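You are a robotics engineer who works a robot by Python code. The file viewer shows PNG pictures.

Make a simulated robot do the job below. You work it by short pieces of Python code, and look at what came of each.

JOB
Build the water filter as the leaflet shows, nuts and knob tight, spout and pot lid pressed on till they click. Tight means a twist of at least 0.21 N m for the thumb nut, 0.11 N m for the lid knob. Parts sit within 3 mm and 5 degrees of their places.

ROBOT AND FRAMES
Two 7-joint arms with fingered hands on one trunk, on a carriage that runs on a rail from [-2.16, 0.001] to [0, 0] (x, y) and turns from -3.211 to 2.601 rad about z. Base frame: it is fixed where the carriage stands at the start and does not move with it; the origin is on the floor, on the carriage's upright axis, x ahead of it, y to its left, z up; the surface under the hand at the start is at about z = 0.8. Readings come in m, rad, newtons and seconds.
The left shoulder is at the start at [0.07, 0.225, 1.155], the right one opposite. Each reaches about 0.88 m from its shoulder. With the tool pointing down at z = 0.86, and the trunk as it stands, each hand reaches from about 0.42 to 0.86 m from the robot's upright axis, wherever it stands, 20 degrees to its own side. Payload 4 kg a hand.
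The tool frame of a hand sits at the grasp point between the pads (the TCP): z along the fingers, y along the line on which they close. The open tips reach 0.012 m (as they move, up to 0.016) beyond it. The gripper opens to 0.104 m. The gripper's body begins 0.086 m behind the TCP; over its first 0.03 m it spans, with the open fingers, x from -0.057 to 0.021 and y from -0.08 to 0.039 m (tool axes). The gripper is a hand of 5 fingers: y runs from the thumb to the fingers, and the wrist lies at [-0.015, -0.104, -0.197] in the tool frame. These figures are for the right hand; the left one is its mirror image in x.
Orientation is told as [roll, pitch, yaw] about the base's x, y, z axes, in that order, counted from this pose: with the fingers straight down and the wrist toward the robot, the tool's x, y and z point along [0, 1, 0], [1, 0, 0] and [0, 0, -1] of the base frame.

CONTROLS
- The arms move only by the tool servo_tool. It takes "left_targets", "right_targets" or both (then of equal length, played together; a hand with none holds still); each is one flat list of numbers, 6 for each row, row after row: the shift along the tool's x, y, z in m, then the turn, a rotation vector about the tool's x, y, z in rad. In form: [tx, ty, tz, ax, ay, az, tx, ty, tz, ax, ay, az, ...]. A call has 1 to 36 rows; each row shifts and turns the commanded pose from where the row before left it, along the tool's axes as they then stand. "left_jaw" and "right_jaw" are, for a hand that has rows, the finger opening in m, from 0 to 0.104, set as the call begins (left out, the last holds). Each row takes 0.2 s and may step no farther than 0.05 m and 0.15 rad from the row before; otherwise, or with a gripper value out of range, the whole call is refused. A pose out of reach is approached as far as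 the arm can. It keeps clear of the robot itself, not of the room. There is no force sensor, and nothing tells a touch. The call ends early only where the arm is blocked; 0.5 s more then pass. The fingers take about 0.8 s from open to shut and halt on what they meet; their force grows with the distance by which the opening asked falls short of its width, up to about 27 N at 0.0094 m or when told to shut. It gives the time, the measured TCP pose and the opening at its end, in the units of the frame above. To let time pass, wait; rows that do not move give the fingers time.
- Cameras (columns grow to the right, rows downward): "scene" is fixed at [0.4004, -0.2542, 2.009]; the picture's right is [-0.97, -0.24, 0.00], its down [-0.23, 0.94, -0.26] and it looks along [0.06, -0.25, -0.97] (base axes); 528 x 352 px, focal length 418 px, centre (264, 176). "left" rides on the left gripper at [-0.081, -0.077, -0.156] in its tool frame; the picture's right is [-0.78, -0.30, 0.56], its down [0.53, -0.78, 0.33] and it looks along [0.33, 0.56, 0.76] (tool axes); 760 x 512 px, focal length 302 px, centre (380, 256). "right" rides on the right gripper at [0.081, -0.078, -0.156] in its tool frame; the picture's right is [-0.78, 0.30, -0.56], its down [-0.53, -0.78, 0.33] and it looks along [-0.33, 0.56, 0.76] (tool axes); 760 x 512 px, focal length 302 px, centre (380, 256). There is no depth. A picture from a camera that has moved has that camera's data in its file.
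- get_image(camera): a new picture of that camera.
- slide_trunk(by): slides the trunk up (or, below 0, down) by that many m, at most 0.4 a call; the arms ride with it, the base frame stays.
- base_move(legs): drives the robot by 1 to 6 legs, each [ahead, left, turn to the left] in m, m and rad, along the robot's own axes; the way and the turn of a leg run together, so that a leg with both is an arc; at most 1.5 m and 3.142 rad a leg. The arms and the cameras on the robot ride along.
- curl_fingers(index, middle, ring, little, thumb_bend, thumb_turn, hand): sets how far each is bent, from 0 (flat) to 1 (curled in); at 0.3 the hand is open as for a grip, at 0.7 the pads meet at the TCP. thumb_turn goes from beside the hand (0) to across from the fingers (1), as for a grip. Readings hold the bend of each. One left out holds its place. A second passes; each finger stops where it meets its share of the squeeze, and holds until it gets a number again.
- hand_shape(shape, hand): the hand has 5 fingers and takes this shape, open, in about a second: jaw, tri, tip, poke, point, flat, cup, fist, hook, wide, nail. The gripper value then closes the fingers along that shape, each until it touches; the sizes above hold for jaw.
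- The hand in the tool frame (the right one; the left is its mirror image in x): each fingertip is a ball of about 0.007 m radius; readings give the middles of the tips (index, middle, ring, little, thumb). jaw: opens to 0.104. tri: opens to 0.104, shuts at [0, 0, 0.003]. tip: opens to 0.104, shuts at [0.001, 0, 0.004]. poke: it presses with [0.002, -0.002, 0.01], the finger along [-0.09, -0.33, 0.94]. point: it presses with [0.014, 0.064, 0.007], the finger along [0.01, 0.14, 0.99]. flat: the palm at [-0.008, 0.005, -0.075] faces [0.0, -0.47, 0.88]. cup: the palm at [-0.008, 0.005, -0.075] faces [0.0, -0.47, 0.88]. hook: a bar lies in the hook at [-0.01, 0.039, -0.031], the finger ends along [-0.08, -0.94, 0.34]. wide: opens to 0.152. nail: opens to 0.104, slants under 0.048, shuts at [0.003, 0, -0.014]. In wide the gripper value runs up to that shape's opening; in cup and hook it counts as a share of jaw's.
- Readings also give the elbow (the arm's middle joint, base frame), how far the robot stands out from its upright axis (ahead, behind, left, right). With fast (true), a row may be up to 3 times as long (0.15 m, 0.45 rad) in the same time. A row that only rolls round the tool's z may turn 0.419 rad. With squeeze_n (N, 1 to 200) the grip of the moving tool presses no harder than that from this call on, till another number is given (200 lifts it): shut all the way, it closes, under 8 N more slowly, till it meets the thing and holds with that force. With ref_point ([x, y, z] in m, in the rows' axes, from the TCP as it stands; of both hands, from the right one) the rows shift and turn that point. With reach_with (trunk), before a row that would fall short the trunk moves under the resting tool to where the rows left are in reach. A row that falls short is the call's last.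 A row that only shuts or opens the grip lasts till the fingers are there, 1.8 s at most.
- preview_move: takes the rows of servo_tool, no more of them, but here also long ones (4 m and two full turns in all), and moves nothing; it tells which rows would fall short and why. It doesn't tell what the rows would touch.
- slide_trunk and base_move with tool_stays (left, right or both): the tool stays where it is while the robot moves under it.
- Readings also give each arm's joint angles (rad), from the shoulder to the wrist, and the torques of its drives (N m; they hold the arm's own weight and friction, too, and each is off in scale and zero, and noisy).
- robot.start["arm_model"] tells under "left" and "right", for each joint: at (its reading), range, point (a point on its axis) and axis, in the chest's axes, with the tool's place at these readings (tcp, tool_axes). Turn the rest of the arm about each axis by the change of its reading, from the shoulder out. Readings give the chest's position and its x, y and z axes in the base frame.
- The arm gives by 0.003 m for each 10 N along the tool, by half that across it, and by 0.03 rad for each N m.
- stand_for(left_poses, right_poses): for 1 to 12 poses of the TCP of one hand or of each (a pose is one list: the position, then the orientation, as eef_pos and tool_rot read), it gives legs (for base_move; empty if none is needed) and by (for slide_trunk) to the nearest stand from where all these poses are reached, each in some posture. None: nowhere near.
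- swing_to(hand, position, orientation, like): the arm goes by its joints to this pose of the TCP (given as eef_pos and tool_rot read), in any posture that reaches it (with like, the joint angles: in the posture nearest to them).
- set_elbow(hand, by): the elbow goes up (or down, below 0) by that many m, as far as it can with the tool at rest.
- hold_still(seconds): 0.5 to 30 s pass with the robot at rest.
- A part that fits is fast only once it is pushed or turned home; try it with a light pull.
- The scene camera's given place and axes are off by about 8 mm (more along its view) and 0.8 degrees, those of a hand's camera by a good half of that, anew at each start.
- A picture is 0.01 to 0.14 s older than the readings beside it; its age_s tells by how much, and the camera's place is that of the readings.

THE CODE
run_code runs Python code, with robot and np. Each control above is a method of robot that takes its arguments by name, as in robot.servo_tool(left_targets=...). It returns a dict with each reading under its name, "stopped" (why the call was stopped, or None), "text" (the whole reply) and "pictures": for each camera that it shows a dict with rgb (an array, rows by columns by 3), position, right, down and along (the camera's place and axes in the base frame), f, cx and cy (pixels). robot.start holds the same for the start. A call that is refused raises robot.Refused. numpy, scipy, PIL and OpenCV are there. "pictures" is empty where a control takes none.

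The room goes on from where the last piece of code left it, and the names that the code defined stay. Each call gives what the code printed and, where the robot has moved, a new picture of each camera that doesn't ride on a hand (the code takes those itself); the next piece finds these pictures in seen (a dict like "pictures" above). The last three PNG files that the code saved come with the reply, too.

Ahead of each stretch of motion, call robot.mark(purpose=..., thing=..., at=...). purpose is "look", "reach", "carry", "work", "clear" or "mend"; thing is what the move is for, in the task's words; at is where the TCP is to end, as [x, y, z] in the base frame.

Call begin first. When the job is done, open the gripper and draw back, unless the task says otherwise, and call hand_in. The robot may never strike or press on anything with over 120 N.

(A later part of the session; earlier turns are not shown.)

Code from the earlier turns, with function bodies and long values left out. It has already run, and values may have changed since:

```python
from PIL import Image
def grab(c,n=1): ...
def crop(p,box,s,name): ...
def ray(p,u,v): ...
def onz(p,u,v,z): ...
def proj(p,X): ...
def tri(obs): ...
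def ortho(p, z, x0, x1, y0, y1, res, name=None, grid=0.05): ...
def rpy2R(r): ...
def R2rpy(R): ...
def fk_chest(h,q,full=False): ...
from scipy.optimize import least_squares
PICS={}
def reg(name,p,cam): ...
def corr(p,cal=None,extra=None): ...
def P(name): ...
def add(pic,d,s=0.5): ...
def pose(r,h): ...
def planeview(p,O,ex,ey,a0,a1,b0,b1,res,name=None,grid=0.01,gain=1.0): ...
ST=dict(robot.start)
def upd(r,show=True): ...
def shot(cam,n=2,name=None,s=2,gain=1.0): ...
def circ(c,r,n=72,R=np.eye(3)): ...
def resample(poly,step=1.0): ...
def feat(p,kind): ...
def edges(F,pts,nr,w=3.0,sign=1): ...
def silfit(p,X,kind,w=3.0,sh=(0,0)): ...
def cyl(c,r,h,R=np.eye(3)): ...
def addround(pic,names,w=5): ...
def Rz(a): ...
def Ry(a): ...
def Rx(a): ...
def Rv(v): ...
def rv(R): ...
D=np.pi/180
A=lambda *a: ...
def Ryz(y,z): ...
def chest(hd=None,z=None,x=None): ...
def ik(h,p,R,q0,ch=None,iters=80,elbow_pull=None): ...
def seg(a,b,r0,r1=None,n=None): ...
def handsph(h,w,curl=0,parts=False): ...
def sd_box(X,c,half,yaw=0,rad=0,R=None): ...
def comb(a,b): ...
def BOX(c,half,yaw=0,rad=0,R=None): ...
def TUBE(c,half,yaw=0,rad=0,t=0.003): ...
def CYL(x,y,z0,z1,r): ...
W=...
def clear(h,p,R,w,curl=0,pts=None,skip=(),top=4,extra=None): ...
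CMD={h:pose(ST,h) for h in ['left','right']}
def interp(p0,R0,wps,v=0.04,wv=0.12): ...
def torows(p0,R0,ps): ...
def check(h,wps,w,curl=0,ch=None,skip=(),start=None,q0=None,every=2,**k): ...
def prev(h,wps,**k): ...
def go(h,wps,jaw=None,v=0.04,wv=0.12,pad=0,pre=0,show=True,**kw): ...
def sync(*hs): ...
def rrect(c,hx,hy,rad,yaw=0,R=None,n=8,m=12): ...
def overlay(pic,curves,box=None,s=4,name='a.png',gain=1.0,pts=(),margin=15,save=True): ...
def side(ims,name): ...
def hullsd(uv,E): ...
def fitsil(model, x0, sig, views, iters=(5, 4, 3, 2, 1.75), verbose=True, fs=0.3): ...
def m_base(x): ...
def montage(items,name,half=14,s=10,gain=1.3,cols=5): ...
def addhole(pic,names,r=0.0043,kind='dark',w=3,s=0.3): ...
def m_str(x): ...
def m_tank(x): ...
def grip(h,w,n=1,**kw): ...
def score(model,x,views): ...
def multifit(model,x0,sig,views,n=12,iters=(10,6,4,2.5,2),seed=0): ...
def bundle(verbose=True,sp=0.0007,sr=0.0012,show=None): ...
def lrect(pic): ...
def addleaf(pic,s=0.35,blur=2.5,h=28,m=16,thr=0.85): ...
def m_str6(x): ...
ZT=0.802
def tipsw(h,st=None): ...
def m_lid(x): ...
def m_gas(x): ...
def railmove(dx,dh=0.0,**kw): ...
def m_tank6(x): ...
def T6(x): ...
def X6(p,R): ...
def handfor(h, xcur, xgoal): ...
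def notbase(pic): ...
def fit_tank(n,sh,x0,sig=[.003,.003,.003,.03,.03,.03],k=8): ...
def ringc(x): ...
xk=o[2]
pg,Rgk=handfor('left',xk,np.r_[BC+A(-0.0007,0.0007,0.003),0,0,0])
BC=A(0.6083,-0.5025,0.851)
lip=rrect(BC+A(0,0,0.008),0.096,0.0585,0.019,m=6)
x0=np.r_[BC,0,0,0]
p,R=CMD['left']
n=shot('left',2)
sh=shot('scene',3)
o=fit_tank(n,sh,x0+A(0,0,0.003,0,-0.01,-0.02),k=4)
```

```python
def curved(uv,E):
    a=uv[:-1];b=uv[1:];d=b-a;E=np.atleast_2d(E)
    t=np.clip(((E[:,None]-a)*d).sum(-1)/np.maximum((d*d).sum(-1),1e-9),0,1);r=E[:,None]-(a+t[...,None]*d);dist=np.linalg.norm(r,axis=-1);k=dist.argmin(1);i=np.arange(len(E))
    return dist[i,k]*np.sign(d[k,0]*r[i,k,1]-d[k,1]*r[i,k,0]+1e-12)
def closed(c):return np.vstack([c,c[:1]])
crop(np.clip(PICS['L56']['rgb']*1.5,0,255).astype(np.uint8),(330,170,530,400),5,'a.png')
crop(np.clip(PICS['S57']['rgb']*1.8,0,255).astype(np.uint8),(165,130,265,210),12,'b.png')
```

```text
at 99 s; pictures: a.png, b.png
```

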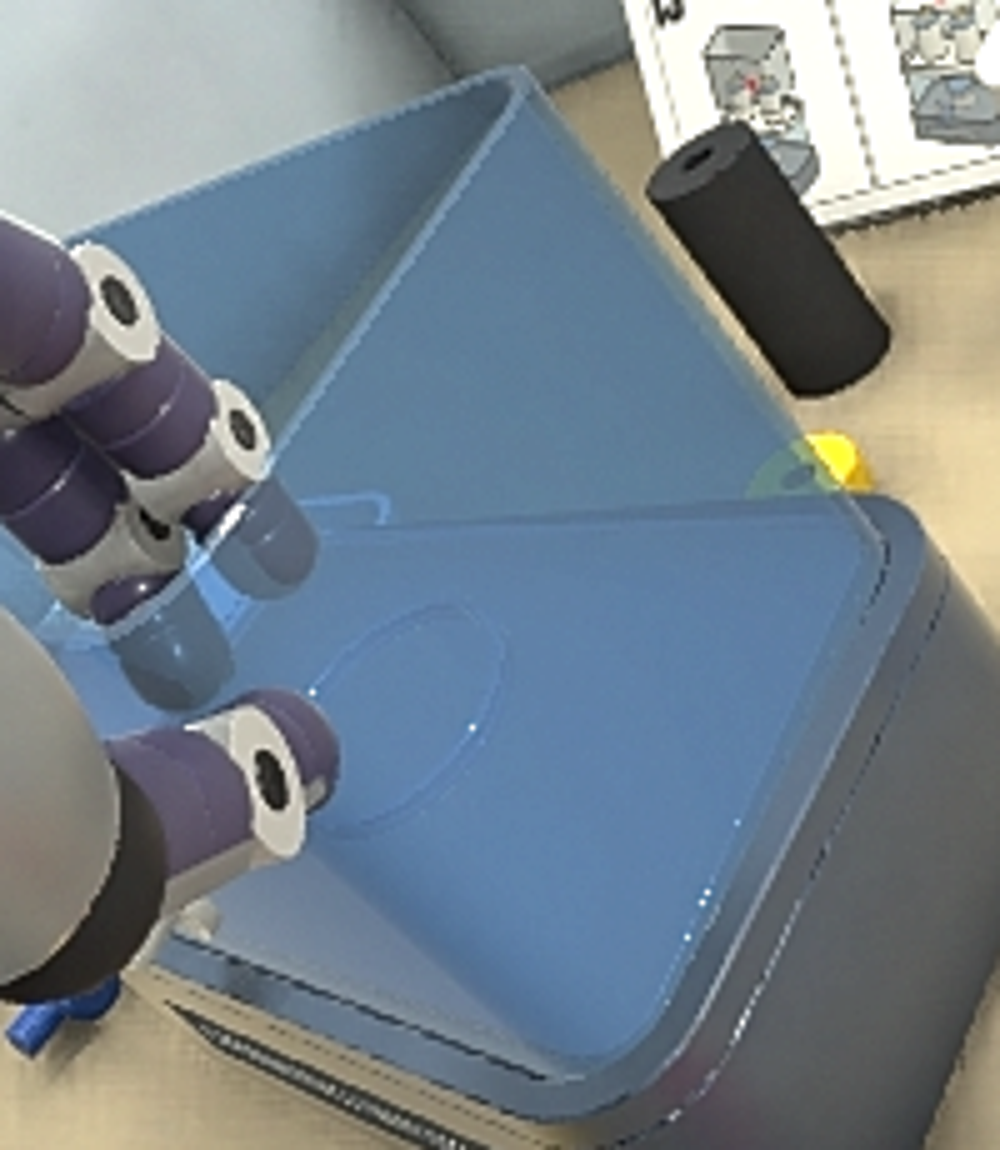

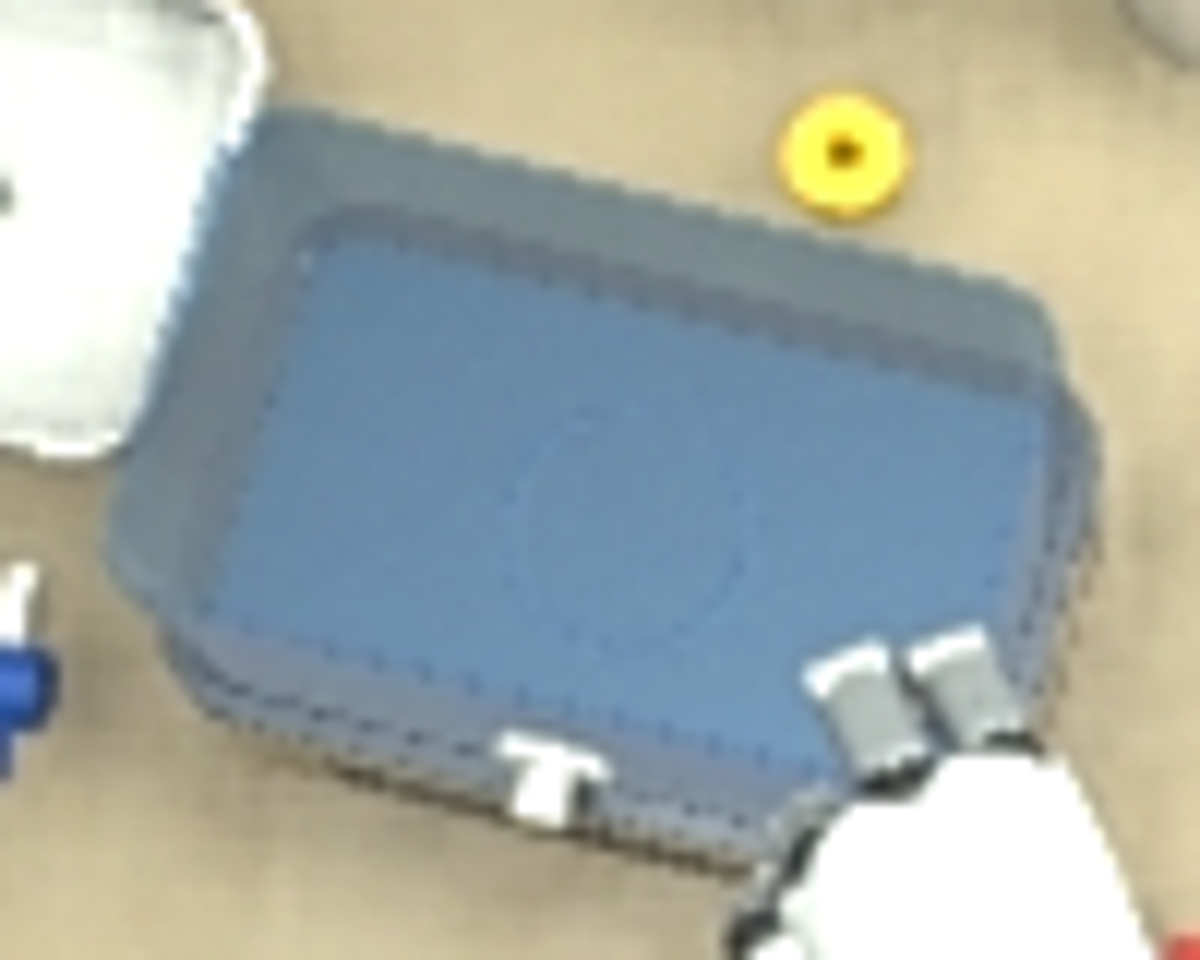

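```python
def px(box,s,pts):return np.array(pts,float)/s+np.array(box[:2])
def tank_top(x):
    c,R=T6(x);return closed(rrect(c+R[:,2]*0.109,0.095,0.057,0.017,R=R,m=2))
E1=px((330,170),5,[(75,237),(200,183),(350,122),(480,70),(518,110),(430,245),(350,355),(280,455),(200,572),(150,612)])
E2=px((330,170),5,[(560,118),(650,238),(750,370),(800,435)])
E3=px((165,130),12,[(400,127),(700,207),(950,272),(215,190),(165,340),(112,500),(380,660),(600,717),(770,755)])
pl_,ps_=P('L56'),P('S57')
f=lambda x:np.r_[curved(proj(pl_,tank_top(x)),E1),hullsd(proj(pl_,m_tank6(x)),E2),curved(proj(ps_,tank_top(x)),E3)*2]
s=least_squares(f,x0+A(0,0,0.004,0,-0.01,-0.04),x_scale=[.001]*3+[.01]*3);print(s.x,s.fun.round(1),np.sqrt(np.diag(np.linalg.inv(s.jac.T@s.jac)))*0.4)
c,R=T6(s.x)
for nm,(a,b) in dict(near_front=(-1,1),far_front=(1,1),near_back=(-1,-1),far_back=(1,-1)).items():print(nm,c+R@A(a*0.095,b*0.057,0)-BC-A(a*0.095,b*0.057,0))
```

```text
[ 0.6083 -0.5018  0.8609  0.0009 -0.0393 -0.0489] [-0.9  0.2  0.7  1.  -0.4  0.5  0.  -0.   0.8 -0.1 -0.8 -0.8 -0.7 -0.5  0.4 -0.  -0.2 -1.5 -0.9 -0.3 -0.5 -0.5 -1.5] [0.0003 0.0004 0.0003 0.0041 0.0025 0.0027]
near_front [0.0001 0.0006 0.0034]
far_front [-0.      0.0008  0.0109]
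near_back [-0.      0.0007  0.009 ]
far_back [-0.0002  0.0009  0.0165]
at 99 s; pictures: none, as the robot has not moved
```

```python
p,R=CMD['left']
go('left',[(p+A(0.003,-0.0035,-0.002),R,0.0013)],jaw=0.0,pre=1,pad=2,squeeze_n=3);print(ST['left_fingertips'])
n=shot('left',2);sh=shot('scene',3)
side([overlay(n,[m_tank6(x0),lip,ringc(x0)],box=(330,160,560,450),s=3.2,gain=1.6,save=False),overlay(sh,[m_tank6(x0),lip],box=(160,115,280,225),s=7,gain=1.6,save=False)],'a.png')
```

```text
left t 100.9 pos [ 0.5169 -0.4525  0.9429] err mm [-0.3 -1.5 -0.9] rot err [ 0.    -0.009  0.006] w 0.0163 
  q [1.253, 1.08, -1.471, 2.094, 0.101, -1.339, 1.566] el [0.5687, -0.028, 1.0806] chest z 1.1328 
  tq [12.31, 2.15, 7.05, 1.76, -1.36, 0.27, 0.06]
[[-0.009, 0.0181, 0.0029], [0.0091, 0.0105, 0.0032], [0.0248, -0.0062, -0.0618], [0.0373, -0.0069, -0.0671], [0.0001, -0.0111, 0.0022]]
pic L58
pic S59
at 101 s; pictures: scene, a.png
```

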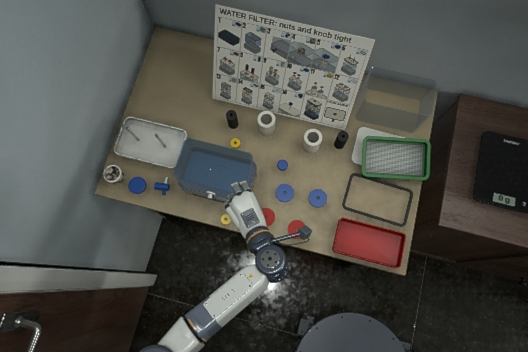

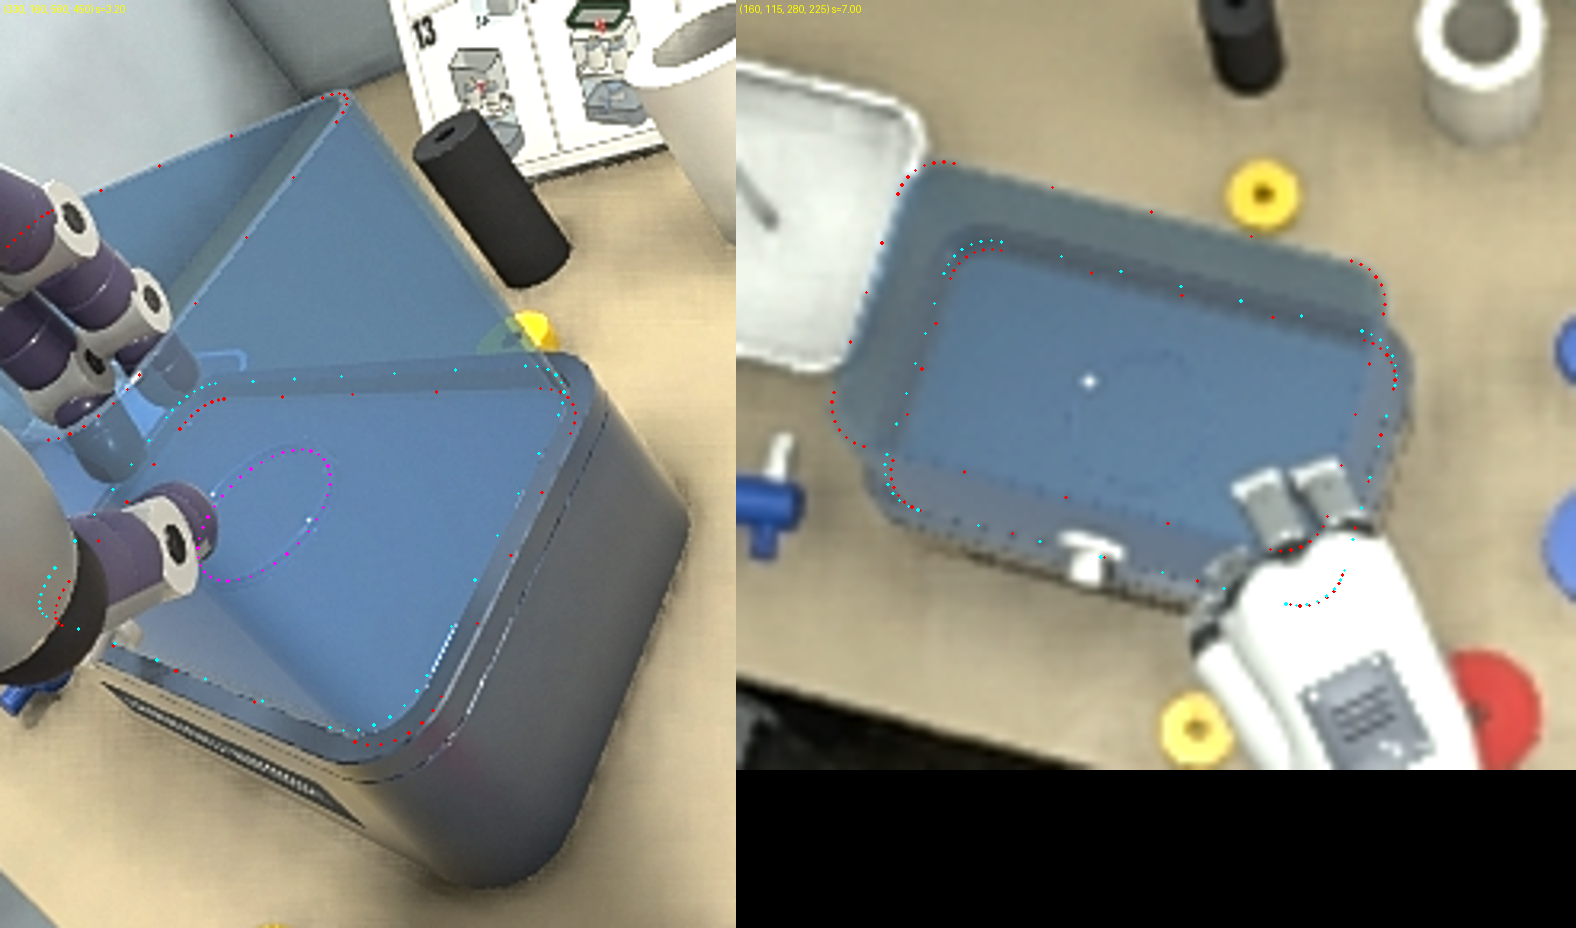

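```python
robot.mark(purpose='clear',thing='lower tank',at=[0.52,-0.44,1.03])
grip('left',0.045)
p,R=CMD['left']
go('left',[(p+A(0,0,0.035),R,0.018),(p+A(0.02,0.03,0.09),R,0.03)])
n=shot('left',2);sh=shot('scene',3)
W['tank']=TUBE((BC[0],BC[1],0.9055),(0.095,0.057,0.0545),0,0.017);W['stub']=BOX((BC[0],BC[1]+0.065,0.8825),(0.012,0.008,0.012))
xk=fitsil(m_tank6,x0,[.003,.003,.003,.02,.02,.02],[(n,'blue',0,notbase(n)),(sh,'blue',0,notbase(sh))],(3,2,2))
sp0=A(0.772,-0.44,0.812)
ims=[]
for k in ['L0','L4','L5','L48','L1','R0','S0',n]:
    u,v=proj(P(k),sp0);d=np.linalg.norm(P(k)['position']-sp0);h=int(0.04*P(k)['f']/d*1.15)+2
    ims.append(overlay(k,[],box=(int(u)-h,int(v)-h,int(u)+h,int(v)+h),s=400/(2*h),gain=1.5,save=False).resize((400,400)))
o_=Image.new('RGB',(1600,800))
for i,I in enumerate(ims):o_.paste(I,(400*(i%4),400*(i//4)))
o_.save('a.png')
overlay(n,[m_tank6(x0),lip],gain=1.4,name='b.png')
```

```text
left t 102.9 pos [ 0.5167 -0.4506  0.9421] err mm [-0.5  0.4 -1.7] rot err [ 0.001 -0.002  0.001] w 0.0449 
  q [1.248, 1.084, -1.47, 2.096, 0.101, -1.33, 1.569] el [0.5662, -0.0254, 1.0804] chest z 1.1328 
  tq [11.72, 1.94, 6.86, 0.77, -1.28, 0.11, 0.07]
  tips [[-0.0085, 0.0297, 0.004], [0.0094, 0.0285, 0.0039], [0.0246, -0.007, -0.0553], [0.0363, -0.0088, -0.0609], [-0.0002, -0.0299, 0.0031]] [0.53, 0.53, 0.95, 0.96, 0.52, 1.0]
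left t 104.4 pos [ 0.5353 -0.4213  1.0314] err mm [-1.9 -0.3 -2.4] rot err [ 0.001 -0.002  0.001] w 0.0449 
  q [1.417, 1.218, -1.37, 2.189, 0.354, -1.339, 1.398] el [0.5729, 0.0149, 1.1135] chest z 1.1311 
  tq [11.26, 0.44, 7.02, -0.29, -1.07, 0.13, -0.02]
pic L60
pic S61
fit [ 0.6064 -0.5009  0.8529 -0.0112  0.0104 -0.0019] 
 sd [0.0005 0.0006 0.0004 0.0039 0.0036 0.0056] n/med [(96, 0.18), (95, 0.13)]
at 104 s; pictures: scene, a.png, b.png
```

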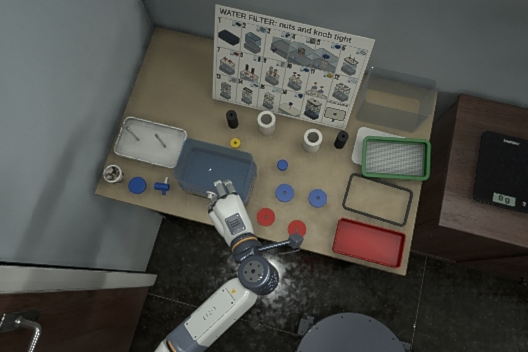

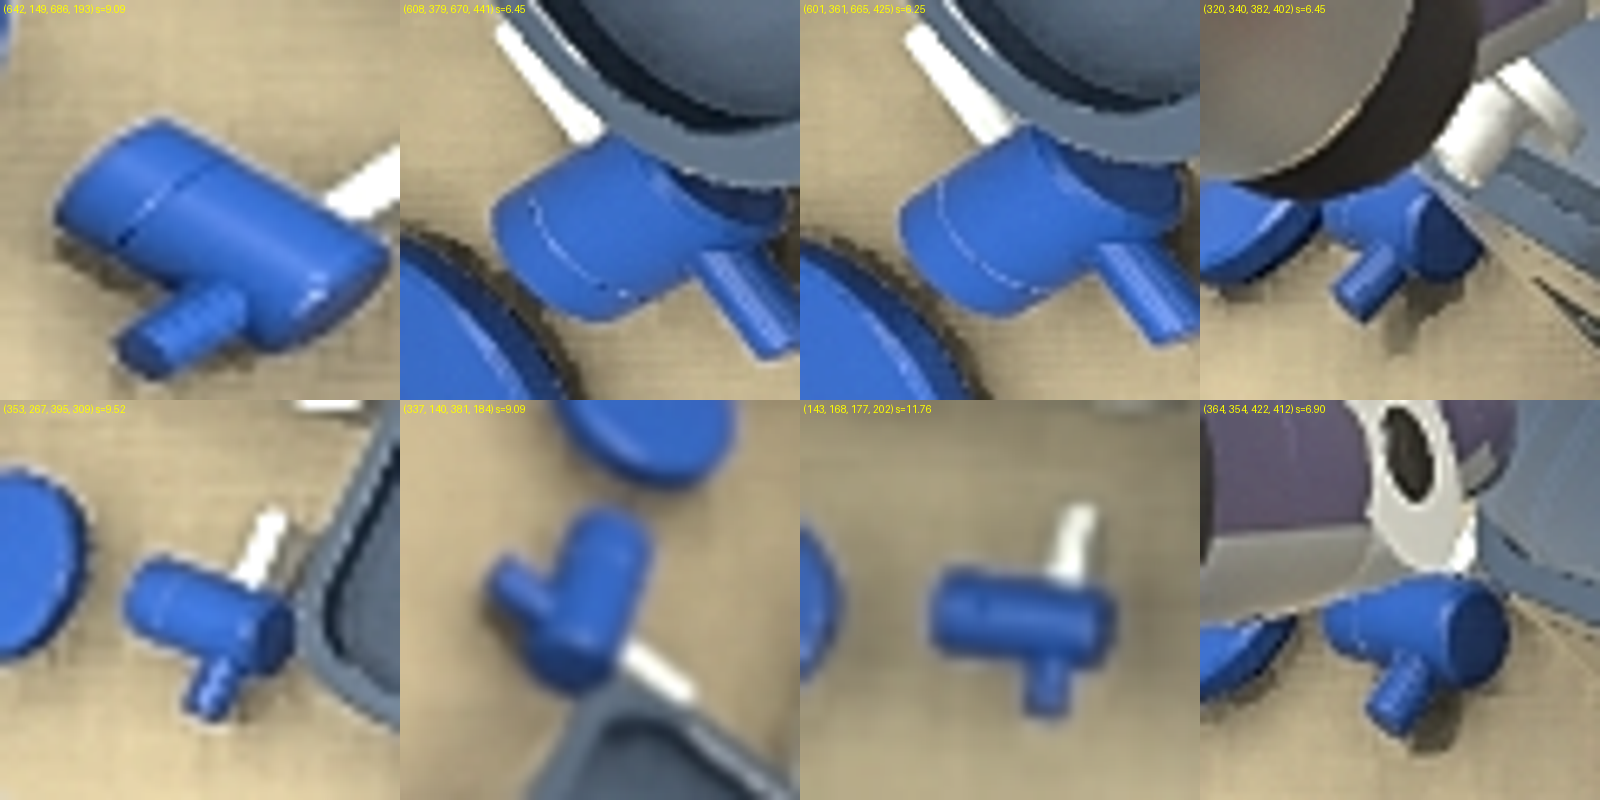

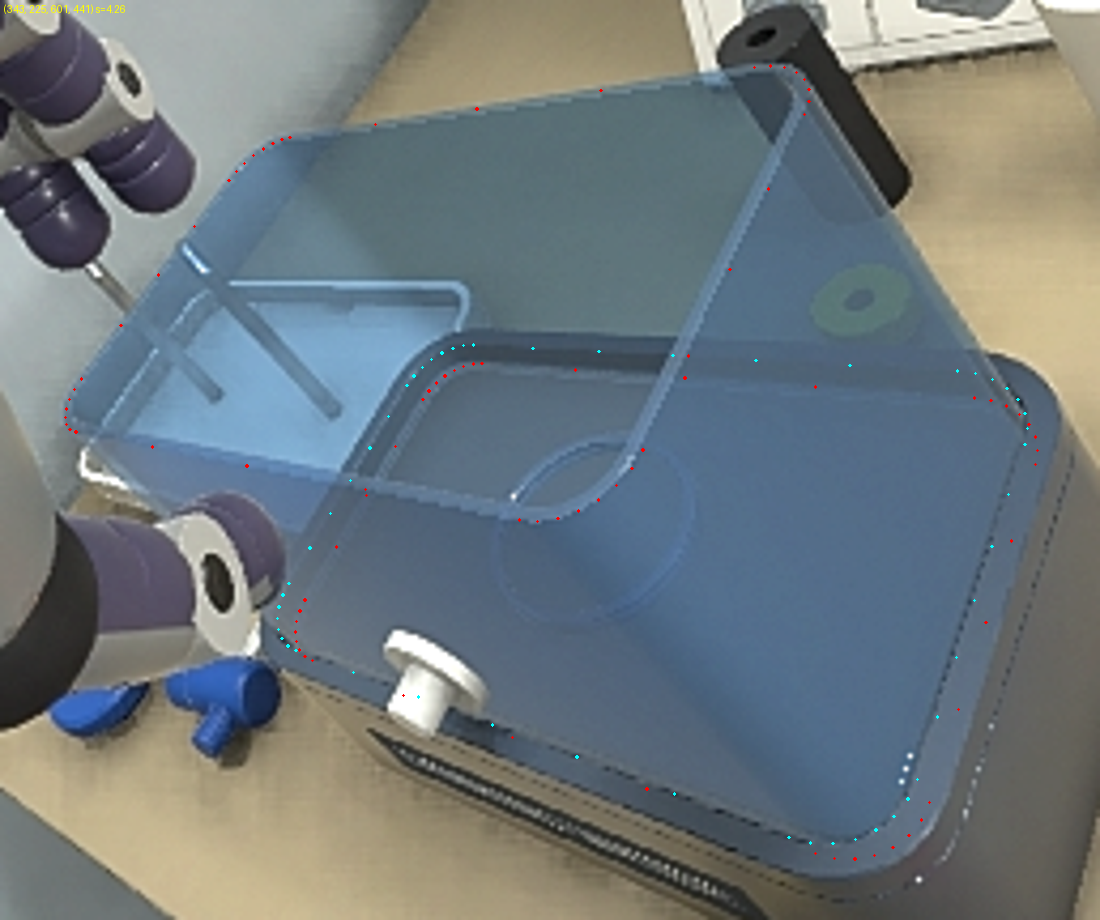

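```python
def tp(pic,box,s,uv):return (P(pic),box[0]+uv[0]/s,box[1]+uv[1]/s)
oe=tri([tp('L0',(642,149),9.09,(330,295)),tp('L48',(320,340),6.45,(252,238)),tp('L1',(353,267),9.52,(272,240)),tp('L60',(364,354),6.9,(275,232))]);print('outer',oe)
nt=tri([tp('L0',(642,149),9.09,(145,355)),tp('L48',(320,340),6.45,(152,305)),tp('L1',(353,267),9.52,(207,303)),tp('L60',(364,354),6.9,(188,315))]);print('nozzle',nt)
lt=tri([tp('L1',(353,267),9.52,(272,115)),tp('S0',(143,168),11.76,(280,108)),tp('R0',(337,140),9.09,(288,293))]);print('lever',lt)
# spout frame: x=a (toward socket), y=l (lever), z=n ; origin at outer end centre
SP=dict(rb=0.0105,Lb=0.041,sn=0.011,rn=0.005,Ln=0.025)
def spoutsets(c,R,d):
    Rb=R[:,[1,2,0]];Rn=R[:,[2,0,1]]
    return [cyl(c+R[:,0]*d['Lb']/2,d['rb'],d['Lb'],Rb),cyl(c+R[:,0]*d['sn']-R[:,1]*(d['Ln']+0.008)/2,d['rn'],d['Ln']-0.008,Rn)]
def m_sp(x):
    c,R=T6(x[:6]);d=dict(zip(SP,x[6:])) if len(x)>6 else SP
    return spoutsets(c,R,d)
def outside(pic,X,m=1.5):
    uv=proj(P(pic),X);return lambda pts,nr:hullsd(uv,pts)>m
def spviews(pics,x,extra=None):
    M=m_sp(x);V=[]
    for k in pics:
        for i in (0,1):
            f=outside(k,M[1-i]);V.append((k,'blue',i,f if extra is None else (lambda pts,nr,f=f,g=extra(k):f(pts,nr)&g(pts,nr))))
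    return V
xsp=np.r_[oe[0],0.06,0,np.pi,list(SP.values())]
for it in range(2):
    xsp=fitsil(m_sp,xsp,[.002]*3+[.05,.03,.1]+[.001,.003,.002,.001,.002],spviews(['L0','L1','L4','L5','L48','L60','R0','S0'],xsp,lambda k:outside(k,np.vstack([rrect(BC+A(0,0,0.008),0.103,0.066,0.025),rrect(A(BC[0],BC[1],ZT),0.103,0.066,0.025)]))),iters=(3,2,1.5))
ims=[overlay(k,m_sp(xsp),gain=1.5,save=False,margin=14).resize((400,400)) for k in ['L0','L4','L1','L60']];side(ims,'a.png')
```

```text
outer (array([ 0.7477, -0.4403,  0.8109]), [array([-0.6,  0.7]), array([-0.3, -1.1]), array([ 0.1, -0.4]), array([0.1, 0.8])])
nozzle (array([ 0.7543, -0.417 ,  0.8142]), [array([ 0.1, -0.6]), array([ 0.4, -0.7]), array([-0.2,  0.5]), array([0.3, 0.5])])
lever (array([ 0.7604, -0.4669,  0.8166]), [array([-0.,  0.]), array([-0.1,  0.3]), array([0.4, 0.3])])
fit [ 0.7466 -0.4394  0.8133  0.1182 -0.0141  3.2509  0.0103  0.0395  0.0093  0.005   0.023 ] 
 sd [0.0003 0.0002 0.0005 0.0065 0.0156 0.0218 0.0001 0.0003 0.0004 0.0001 0.0002] n/med [(79, 0.1), (21, 0.09), (34, 0.21), (14, 0.17), (68, 0.16), (45, 0.12), (75, 0.14), (44, 0.2), (19, 0.54), (23, 0.57), (40, 0.3), (20, 0.32), (39, 0.47), (15, 0.16), (34, 0.27), (13, 0.26)]
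fit [ 0.7466 -0.4394  0.8133  0.1186 -0.0148  3.2502  0.0103  0.0395  0.0093  0.005   0.0229] 
 sd [0.0003 0.0002 0.0005 0.0065 0.0156 0.0223 0.0001 0.0003 0.0004 0.0001 0.0002] n/med [(80, 0.11), (21, 0.11), (34, 0.21), (14, 0.17), (68, 0.17), (42, 0.11), (74, 0.14), (41, 0.22), (19, 0.55), (22, 0.57), (40, 0.28), (20, 0.32), (39, 0.46), (14, 0.23), (35, 0.27), (12, 0.26)]
at 104 s; pictures: a.png
```

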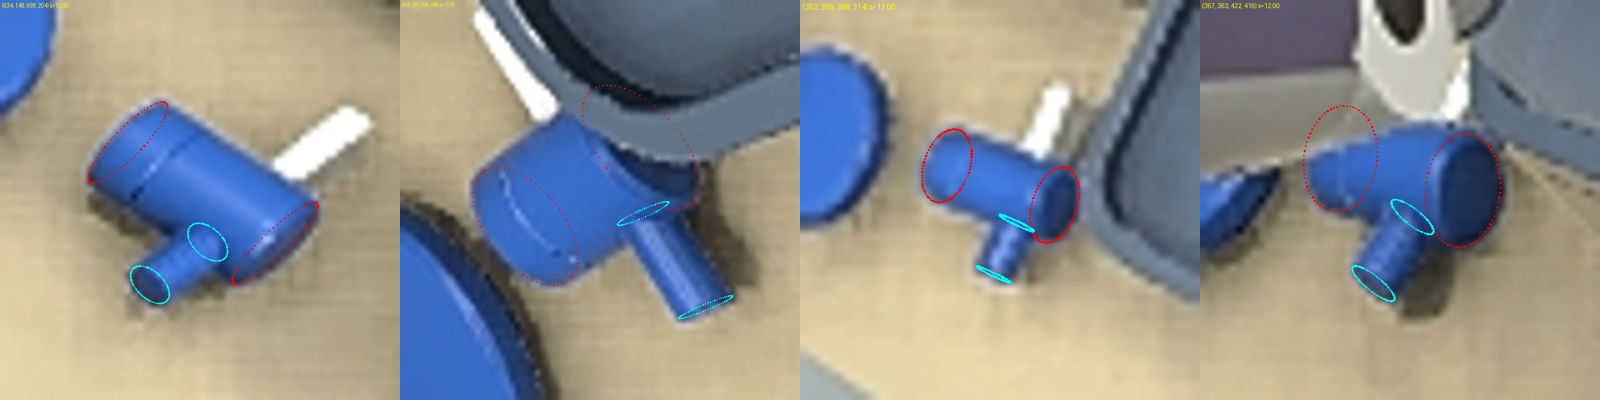

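```python
SP=dict(zip(SP,xsp[6:]));xsp=xsp[:6].copy();xsp[2]=0.8128
cs,Rs_=T6(xsp);sa=A(np.cos(xsp[3]),np.sin(xsp[3]),0);sl=A(np.sin(xsp[3]),-np.cos(xsp[3]),0)
be=13*D;Rk=Ryz(sl,np.cos(be)*A(0,0,-1)+np.sin(be)*sa)
pk=cs+sa*0.029-0.003*Rk[:,2]
del W['spout']
print(pk,R2rpy(Rk))
wps=[(A(0.70,-0.40,1.02),Rk),(pk+A(-0.012,0.005,0.10),Rk),(pk+A(-0.003,0,0.035),Rk,0.03)]
check('left',wps+[(pk,Rk)],0.04,3,every=2);prev('left',wps+[(pk,Rk)])
```

```text
[ 0.7747 -0.4361  0.8157] [ 0.2269  0.     -1.4522]
0 [ 0.56  -0.418  1.032] err 0.0 0.0 q [ 1.45  1.28 -1.36  2.12  0.5  -1.2   1.22] el [0.57 0.03 1.12] [(65, 'thumb', 'tank'), (74, 'index', 'tank'), (100, 'middle', 'tank')]
2 [ 0.607 -0.412  1.028] err 0.0 0.0 q [ 1.52  1.32 -1.37  1.92  0.84 -1.03  0.79] el [0.57 0.05 1.13] [(66, 'index', 'tank'), (72, 'thumb', 'tank'), (97, 'middle', 'tank')]
4 [ 0.653 -0.406  1.024] err 0.0 0.0 q [ 1.57  1.29 -1.38  1.67  1.17 -1.03  0.3 ] el [0.57 0.03 1.14] [(58, 'index', 'tank'), (79, 'thumb', 'tank'), (92, 'middle', 'tank')]
6 [ 0.7  -0.4   1.02] err 0.0 0.0 q [ 1.62  1.19 -1.38  1.37  1.4  -1.14 -0.15] el [0.57 0.   1.14] [(51, 'index', 'tank'), (86, 'thumb', 'tank'), (87, 'middle', 'tank')]
8 [ 0.731 -0.416  0.968] err 0.0 0.0 q [ 1.53  1.13 -1.4   1.21  1.44 -1.01 -0.25] el [ 0.57 -0.02  1.13] [(23, 'index', 'tank'), (49, 'middle', 'tank'), (61, 'thumb', 'tank')]
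10 [ 0.763 -0.431  0.916] err 0.0 0.0 q [ 1.44  1.04 -1.4   0.99  1.51 -0.9  -0.4 ] el [ 0.57 -0.05  1.11] [(33, 'palm', 'tank'), (36, 'index', 'tank'), (51, 'thumb', 'tank')]
12 [ 0.769 -0.434  0.872] err 0.0 0.0 q [ 1.36  1.   -1.4   0.92  1.54 -0.82 -0.45] el [ 0.56 -0.06  1.09] [(30, 'palm', 'tank'), (39, 'index', 'tank'), (44, 'thumb', 'tank')]
14 [ 0.775 -0.436  0.816] err 0.0 0.0 q [ 1.26  0.94 -1.39  0.8   1.61 -0.72 -0.55] el [ 0.56 -0.07  1.07] [(0, 'index', 'table'), (3, 'thumb', 'table'), (16, 'index', 'plate')]
every row is in reach
left fingertips at the last pose, as now bent (base frame): [[0.769, -0.466, 0.809], [0.787, -0.464, 0.813], [0.785, -0.428, 0.874], [0.794, -0.425, 0.882], [0.771, -0.407, 0.812]]
at 104 s; pictures: scene
```

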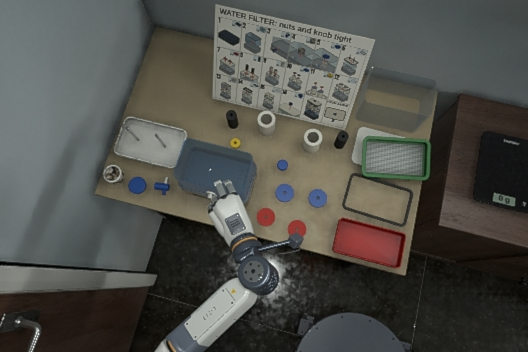

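```python
robot.mark(purpose='reach',thing='spout',at=pk.tolist())
upd(robot.hand_shape(shape='tip',hand='left'),False);print(ST['left_fingertips'],ST['left_gripper_width'])
wps=[(A(0.735,-0.395,1.01),Rk),(pk+A(-0.006,0.005,0.10),Rk),(pk+A(0,0,0.03),Rk,0.025)]
go('left',wps,jaw=0.038,wv=0.14);print(ST['left_fingertips'],tipsw('left'))
n=shot('left',2,'a.png',gain=1.3)
overlay(n,m_sp(xsp),pts=tipsw('left')[[0,4]],gain=1.6,name='b.png',margin=30)
```

```text
[[-0.0003, 0.055, 0.0033], [0.0089, -0.0031, -0.0452], [0.0246, -0.007, -0.0553], [0.0363, -0.0088, -0.0609], [-0.0002, -0.0594, 0.0012]] 0.0945
left t 108.5 pos [ 0.7728 -0.4356  0.8447] err mm [-1.9  0.5 -1. ] rot err [-0.001 -0.004  0.   ] w 0.037 
  q [1.309, 0.96, -1.391, 0.852, 1.566, -0.768, -0.504] el [0.5593, -0.0676, 1.0827] chest z 1.1329 
  tq [15.69, 3.34, 5.4, 0.36, 0.07, 0.73, 0.0]
[[-0.0008, 0.0266, 0.003], [0.0087, -0.0048, -0.0467], [0.0246, -0.007, -0.0553], [0.0359, -0.0079, -0.0623], [-0.0008, -0.0266, 0.0026]] [[ 0.7759 -0.462   0.8416]
 [ 0.77   -0.4311  0.8921]
 [ 0.7832 -0.4273  0.9042]
 [ 0.7924 -0.4252  0.9136]
 [ 0.7695 -0.4092  0.842 ]]
pic L62
at 109 s; pictures: scene, a.png, b.png
```

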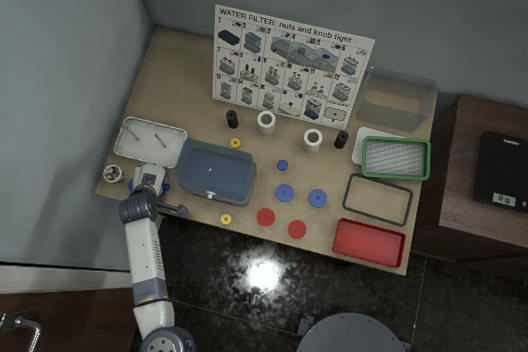

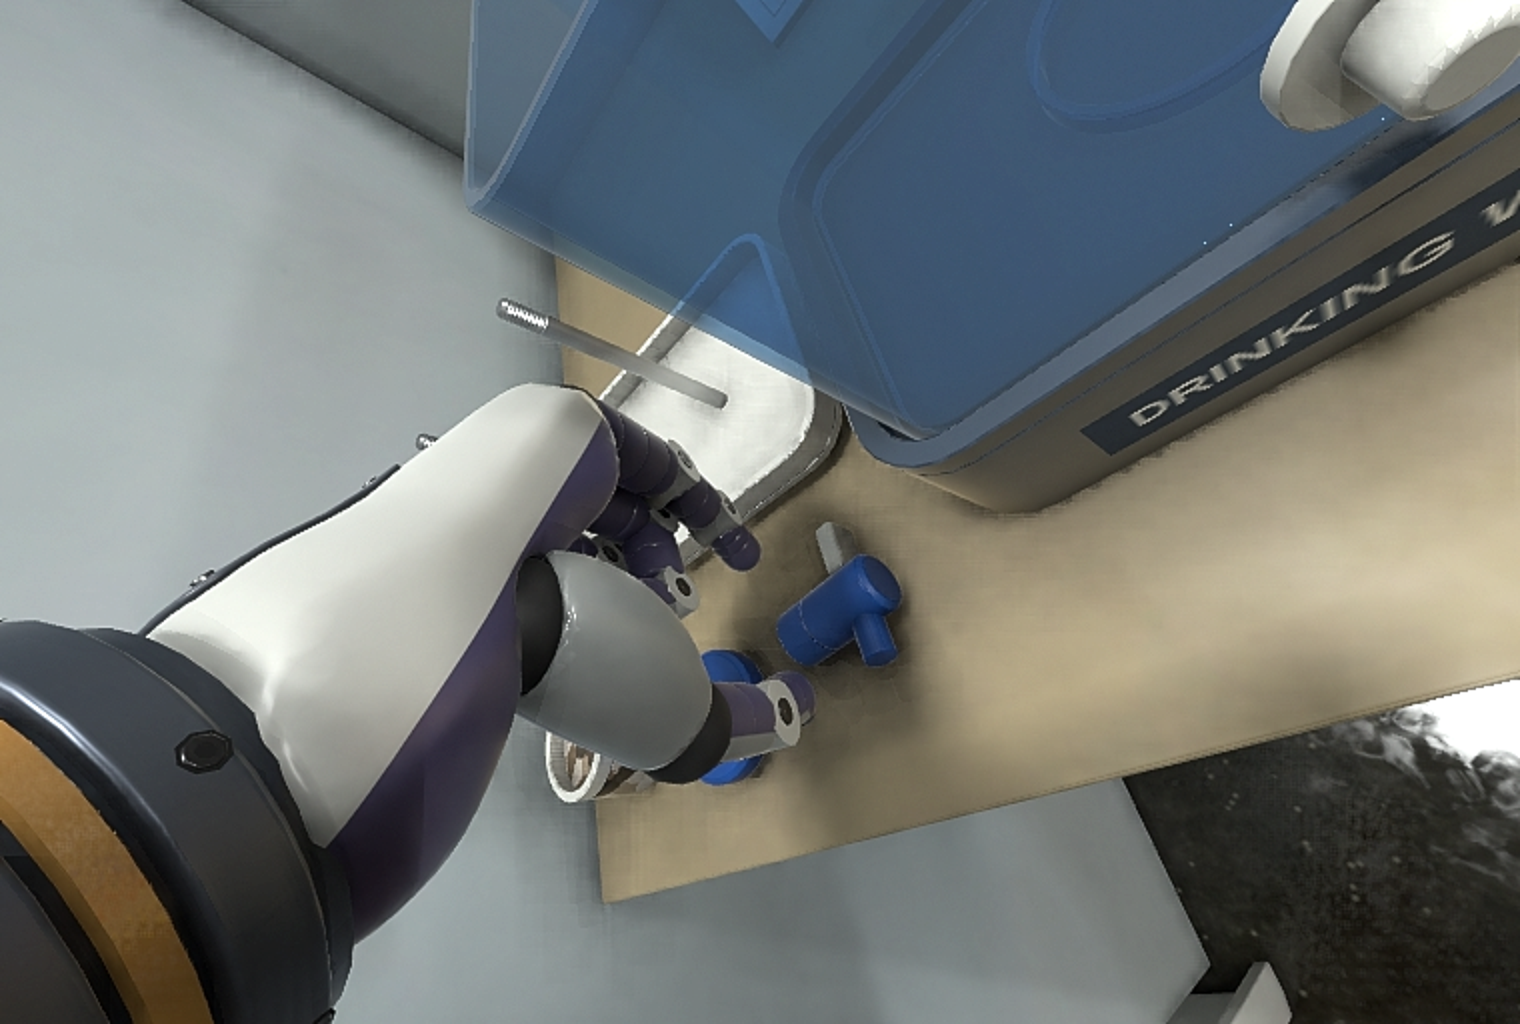

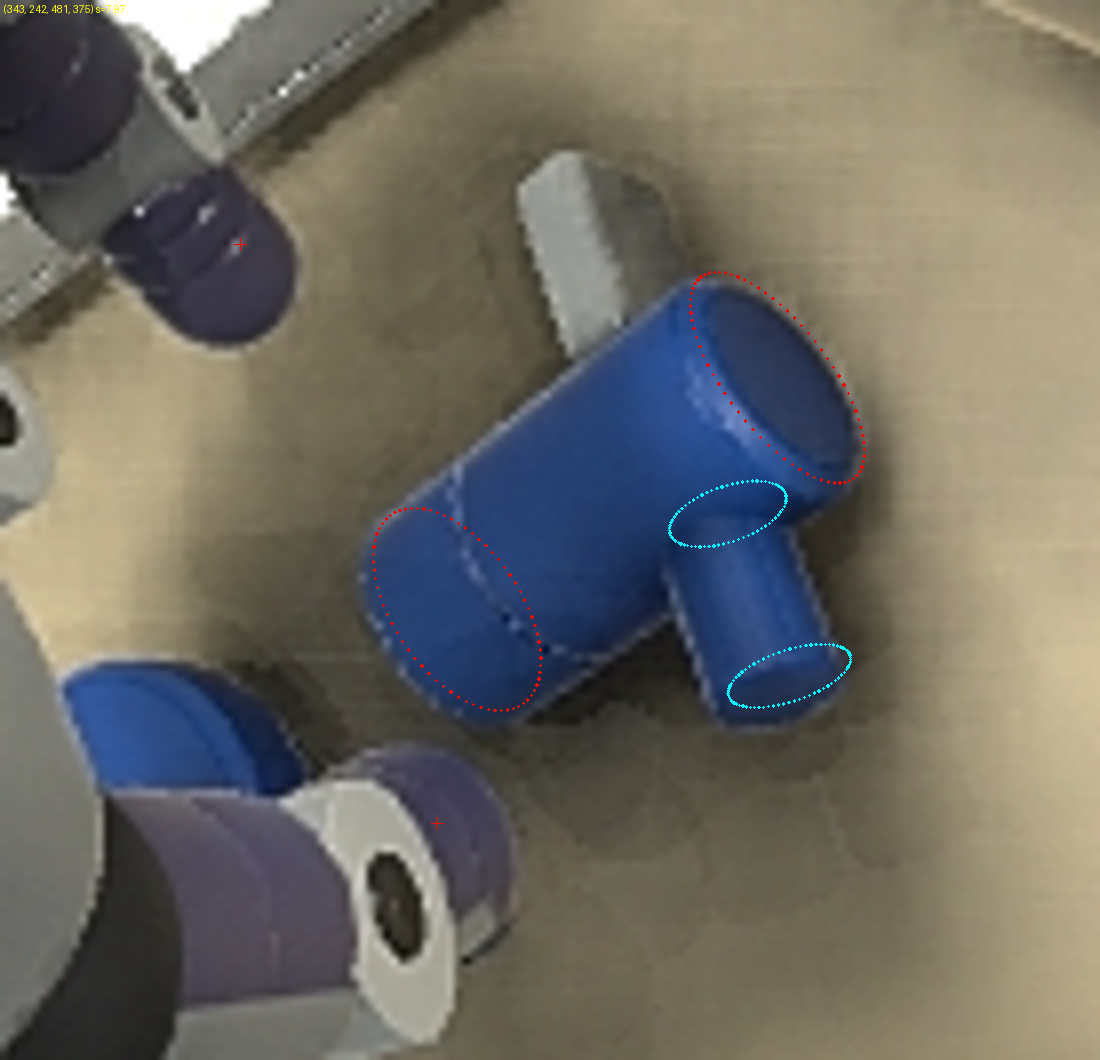

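```python
def cmdfor(h,pg,Rg_):
    # command that moves the hand from its read pose to the goal, whatever the reading's noise
    p,R=pose(ST,h);pc,Rc=CMD[h]
    return pc+(np.array(pg)-p),Rg_@R.T@Rc
xs_=fitsil(m_sp,xsp,[.002,.002,.0004,.03,0,.03],spviews(['L62'],xsp),iters=(4,3,2,1.5))
cs,_=T6(xs_);sa=A(np.cos(xs_[3]),np.sin(xs_[3]),0);sl=A(np.sin(xs_[3]),-np.cos(xs_[3]),0)
Rk=Ryz(sl,np.cos(be)*A(0,0,-1)+np.sin(be)*sa)
pk=cs+sa*0.0295-0.0032*Rk[:,2]+0.0007*Rk[:,0]
pc,Rc=cmdfor('left',pk,Rk);print(pk,pc)
go('left',[(pc+A(0,0,0.008),Rc,0.012),(pc,Rc,0.005)],pad=1);print(tipsw('left')[[0,4]])
grip('left',0.0,squeeze_n=7);print(tipsw('left')[[0,4]])
n1=shot('left',1)
robot.mark(purpose='carry',thing='spout, to the right hand',at=[0.55,-0.28,1.02])
go('left',[(pc+A(0,0.001,0.012),Rc,0.006),(pc+A(0,0.01,0.05),Rc,0.02)]);print(ST['left_fingertips'])
n2=shot('left',2)
side([overlay(n,[],box=(330,240,450,380),s=6,gain=1.8,save=False) for n in (n1,n2)],'a.png')
```

```text
fit [ 0.7464 -0.438   0.8145  0.1133 -0.0148  3.2661] 
 sd [0.0004 0.0002 0.0005 0.005  0.     0.0133] n/med [(148, 0.25), (50, 0.3)]
[ 0.7757 -0.4347  0.8178] [ 0.7776 -0.4351  0.8188]
left t 109.7 pos [ 0.775  -0.4365  0.8179] err mm [-2.6 -1.4 -0.9] rot err [-0.004  0.001 -0.   ] w 0.037 
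  q [1.253, 0.925, -1.36, 0.778, 1.614, -0.735, -0.585] el [0.5546, -0.073, 1.0668] chest z 1.1328 
  tq [15.73, 4.08, 5.05, 0.38, 0.14, 0.73, 0.03]
[[ 0.7779 -0.463   0.8149]
 [ 0.7718 -0.4101  0.8151]]
left t 111.2 pos [ 0.7751 -0.4364  0.8184] err mm [-2.5 -1.3 -0.4] rot err [-0.006  0.001 -0.   ] w 0.015 
  q [1.253, 0.925, -1.36, 0.78, 1.613, -0.735, -0.583] el [0.5546, -0.073, 1.0668] chest z 1.1328 
  tq [15.67, 3.98, 4.92, 0.44, 0.19, 0.63, 0.02]
  tips [[-0.0002, 0.014, 0.0043], [0.0088, -0.004, -0.0501], [0.0253, -0.0071, -0.0588], [0.0358, -0.0079, -0.065], [-0.0002, -0.0157, 0.0026]] [0.64, 0.96, 0.98, 0.99, 0.64, 1.0]
[[ 0.7774 -0.4502  0.8142]
 [ 0.7737 -0.4208  0.8157]]
pic L63
left t 112.7 pos [ 0.7759 -0.4251  0.8688] err mm [-1.7  0.  -0. ] rot err [-0.004 -0.002 -0.002] w 0.0151 
  q [1.325, 1.002, -1.351, 0.897, 1.555, -0.822, -0.508] el [0.5642, -0.0532, 1.0886] chest z 1.1328 
  tq [15.62, 2.72, 5.86, 0.24, 0.11, 0.57, 0.05]
[[-0.0002, 0.014, 0.0043], [0.0092, -0.0029, -0.0587], [0.0253, -0.0047, -0.0661], [0.0374, -0.006, -0.0706], [-0.0008, -0.0162, 0.0025]]
pic L64
at 113 s; pictures: scene, a.png
```

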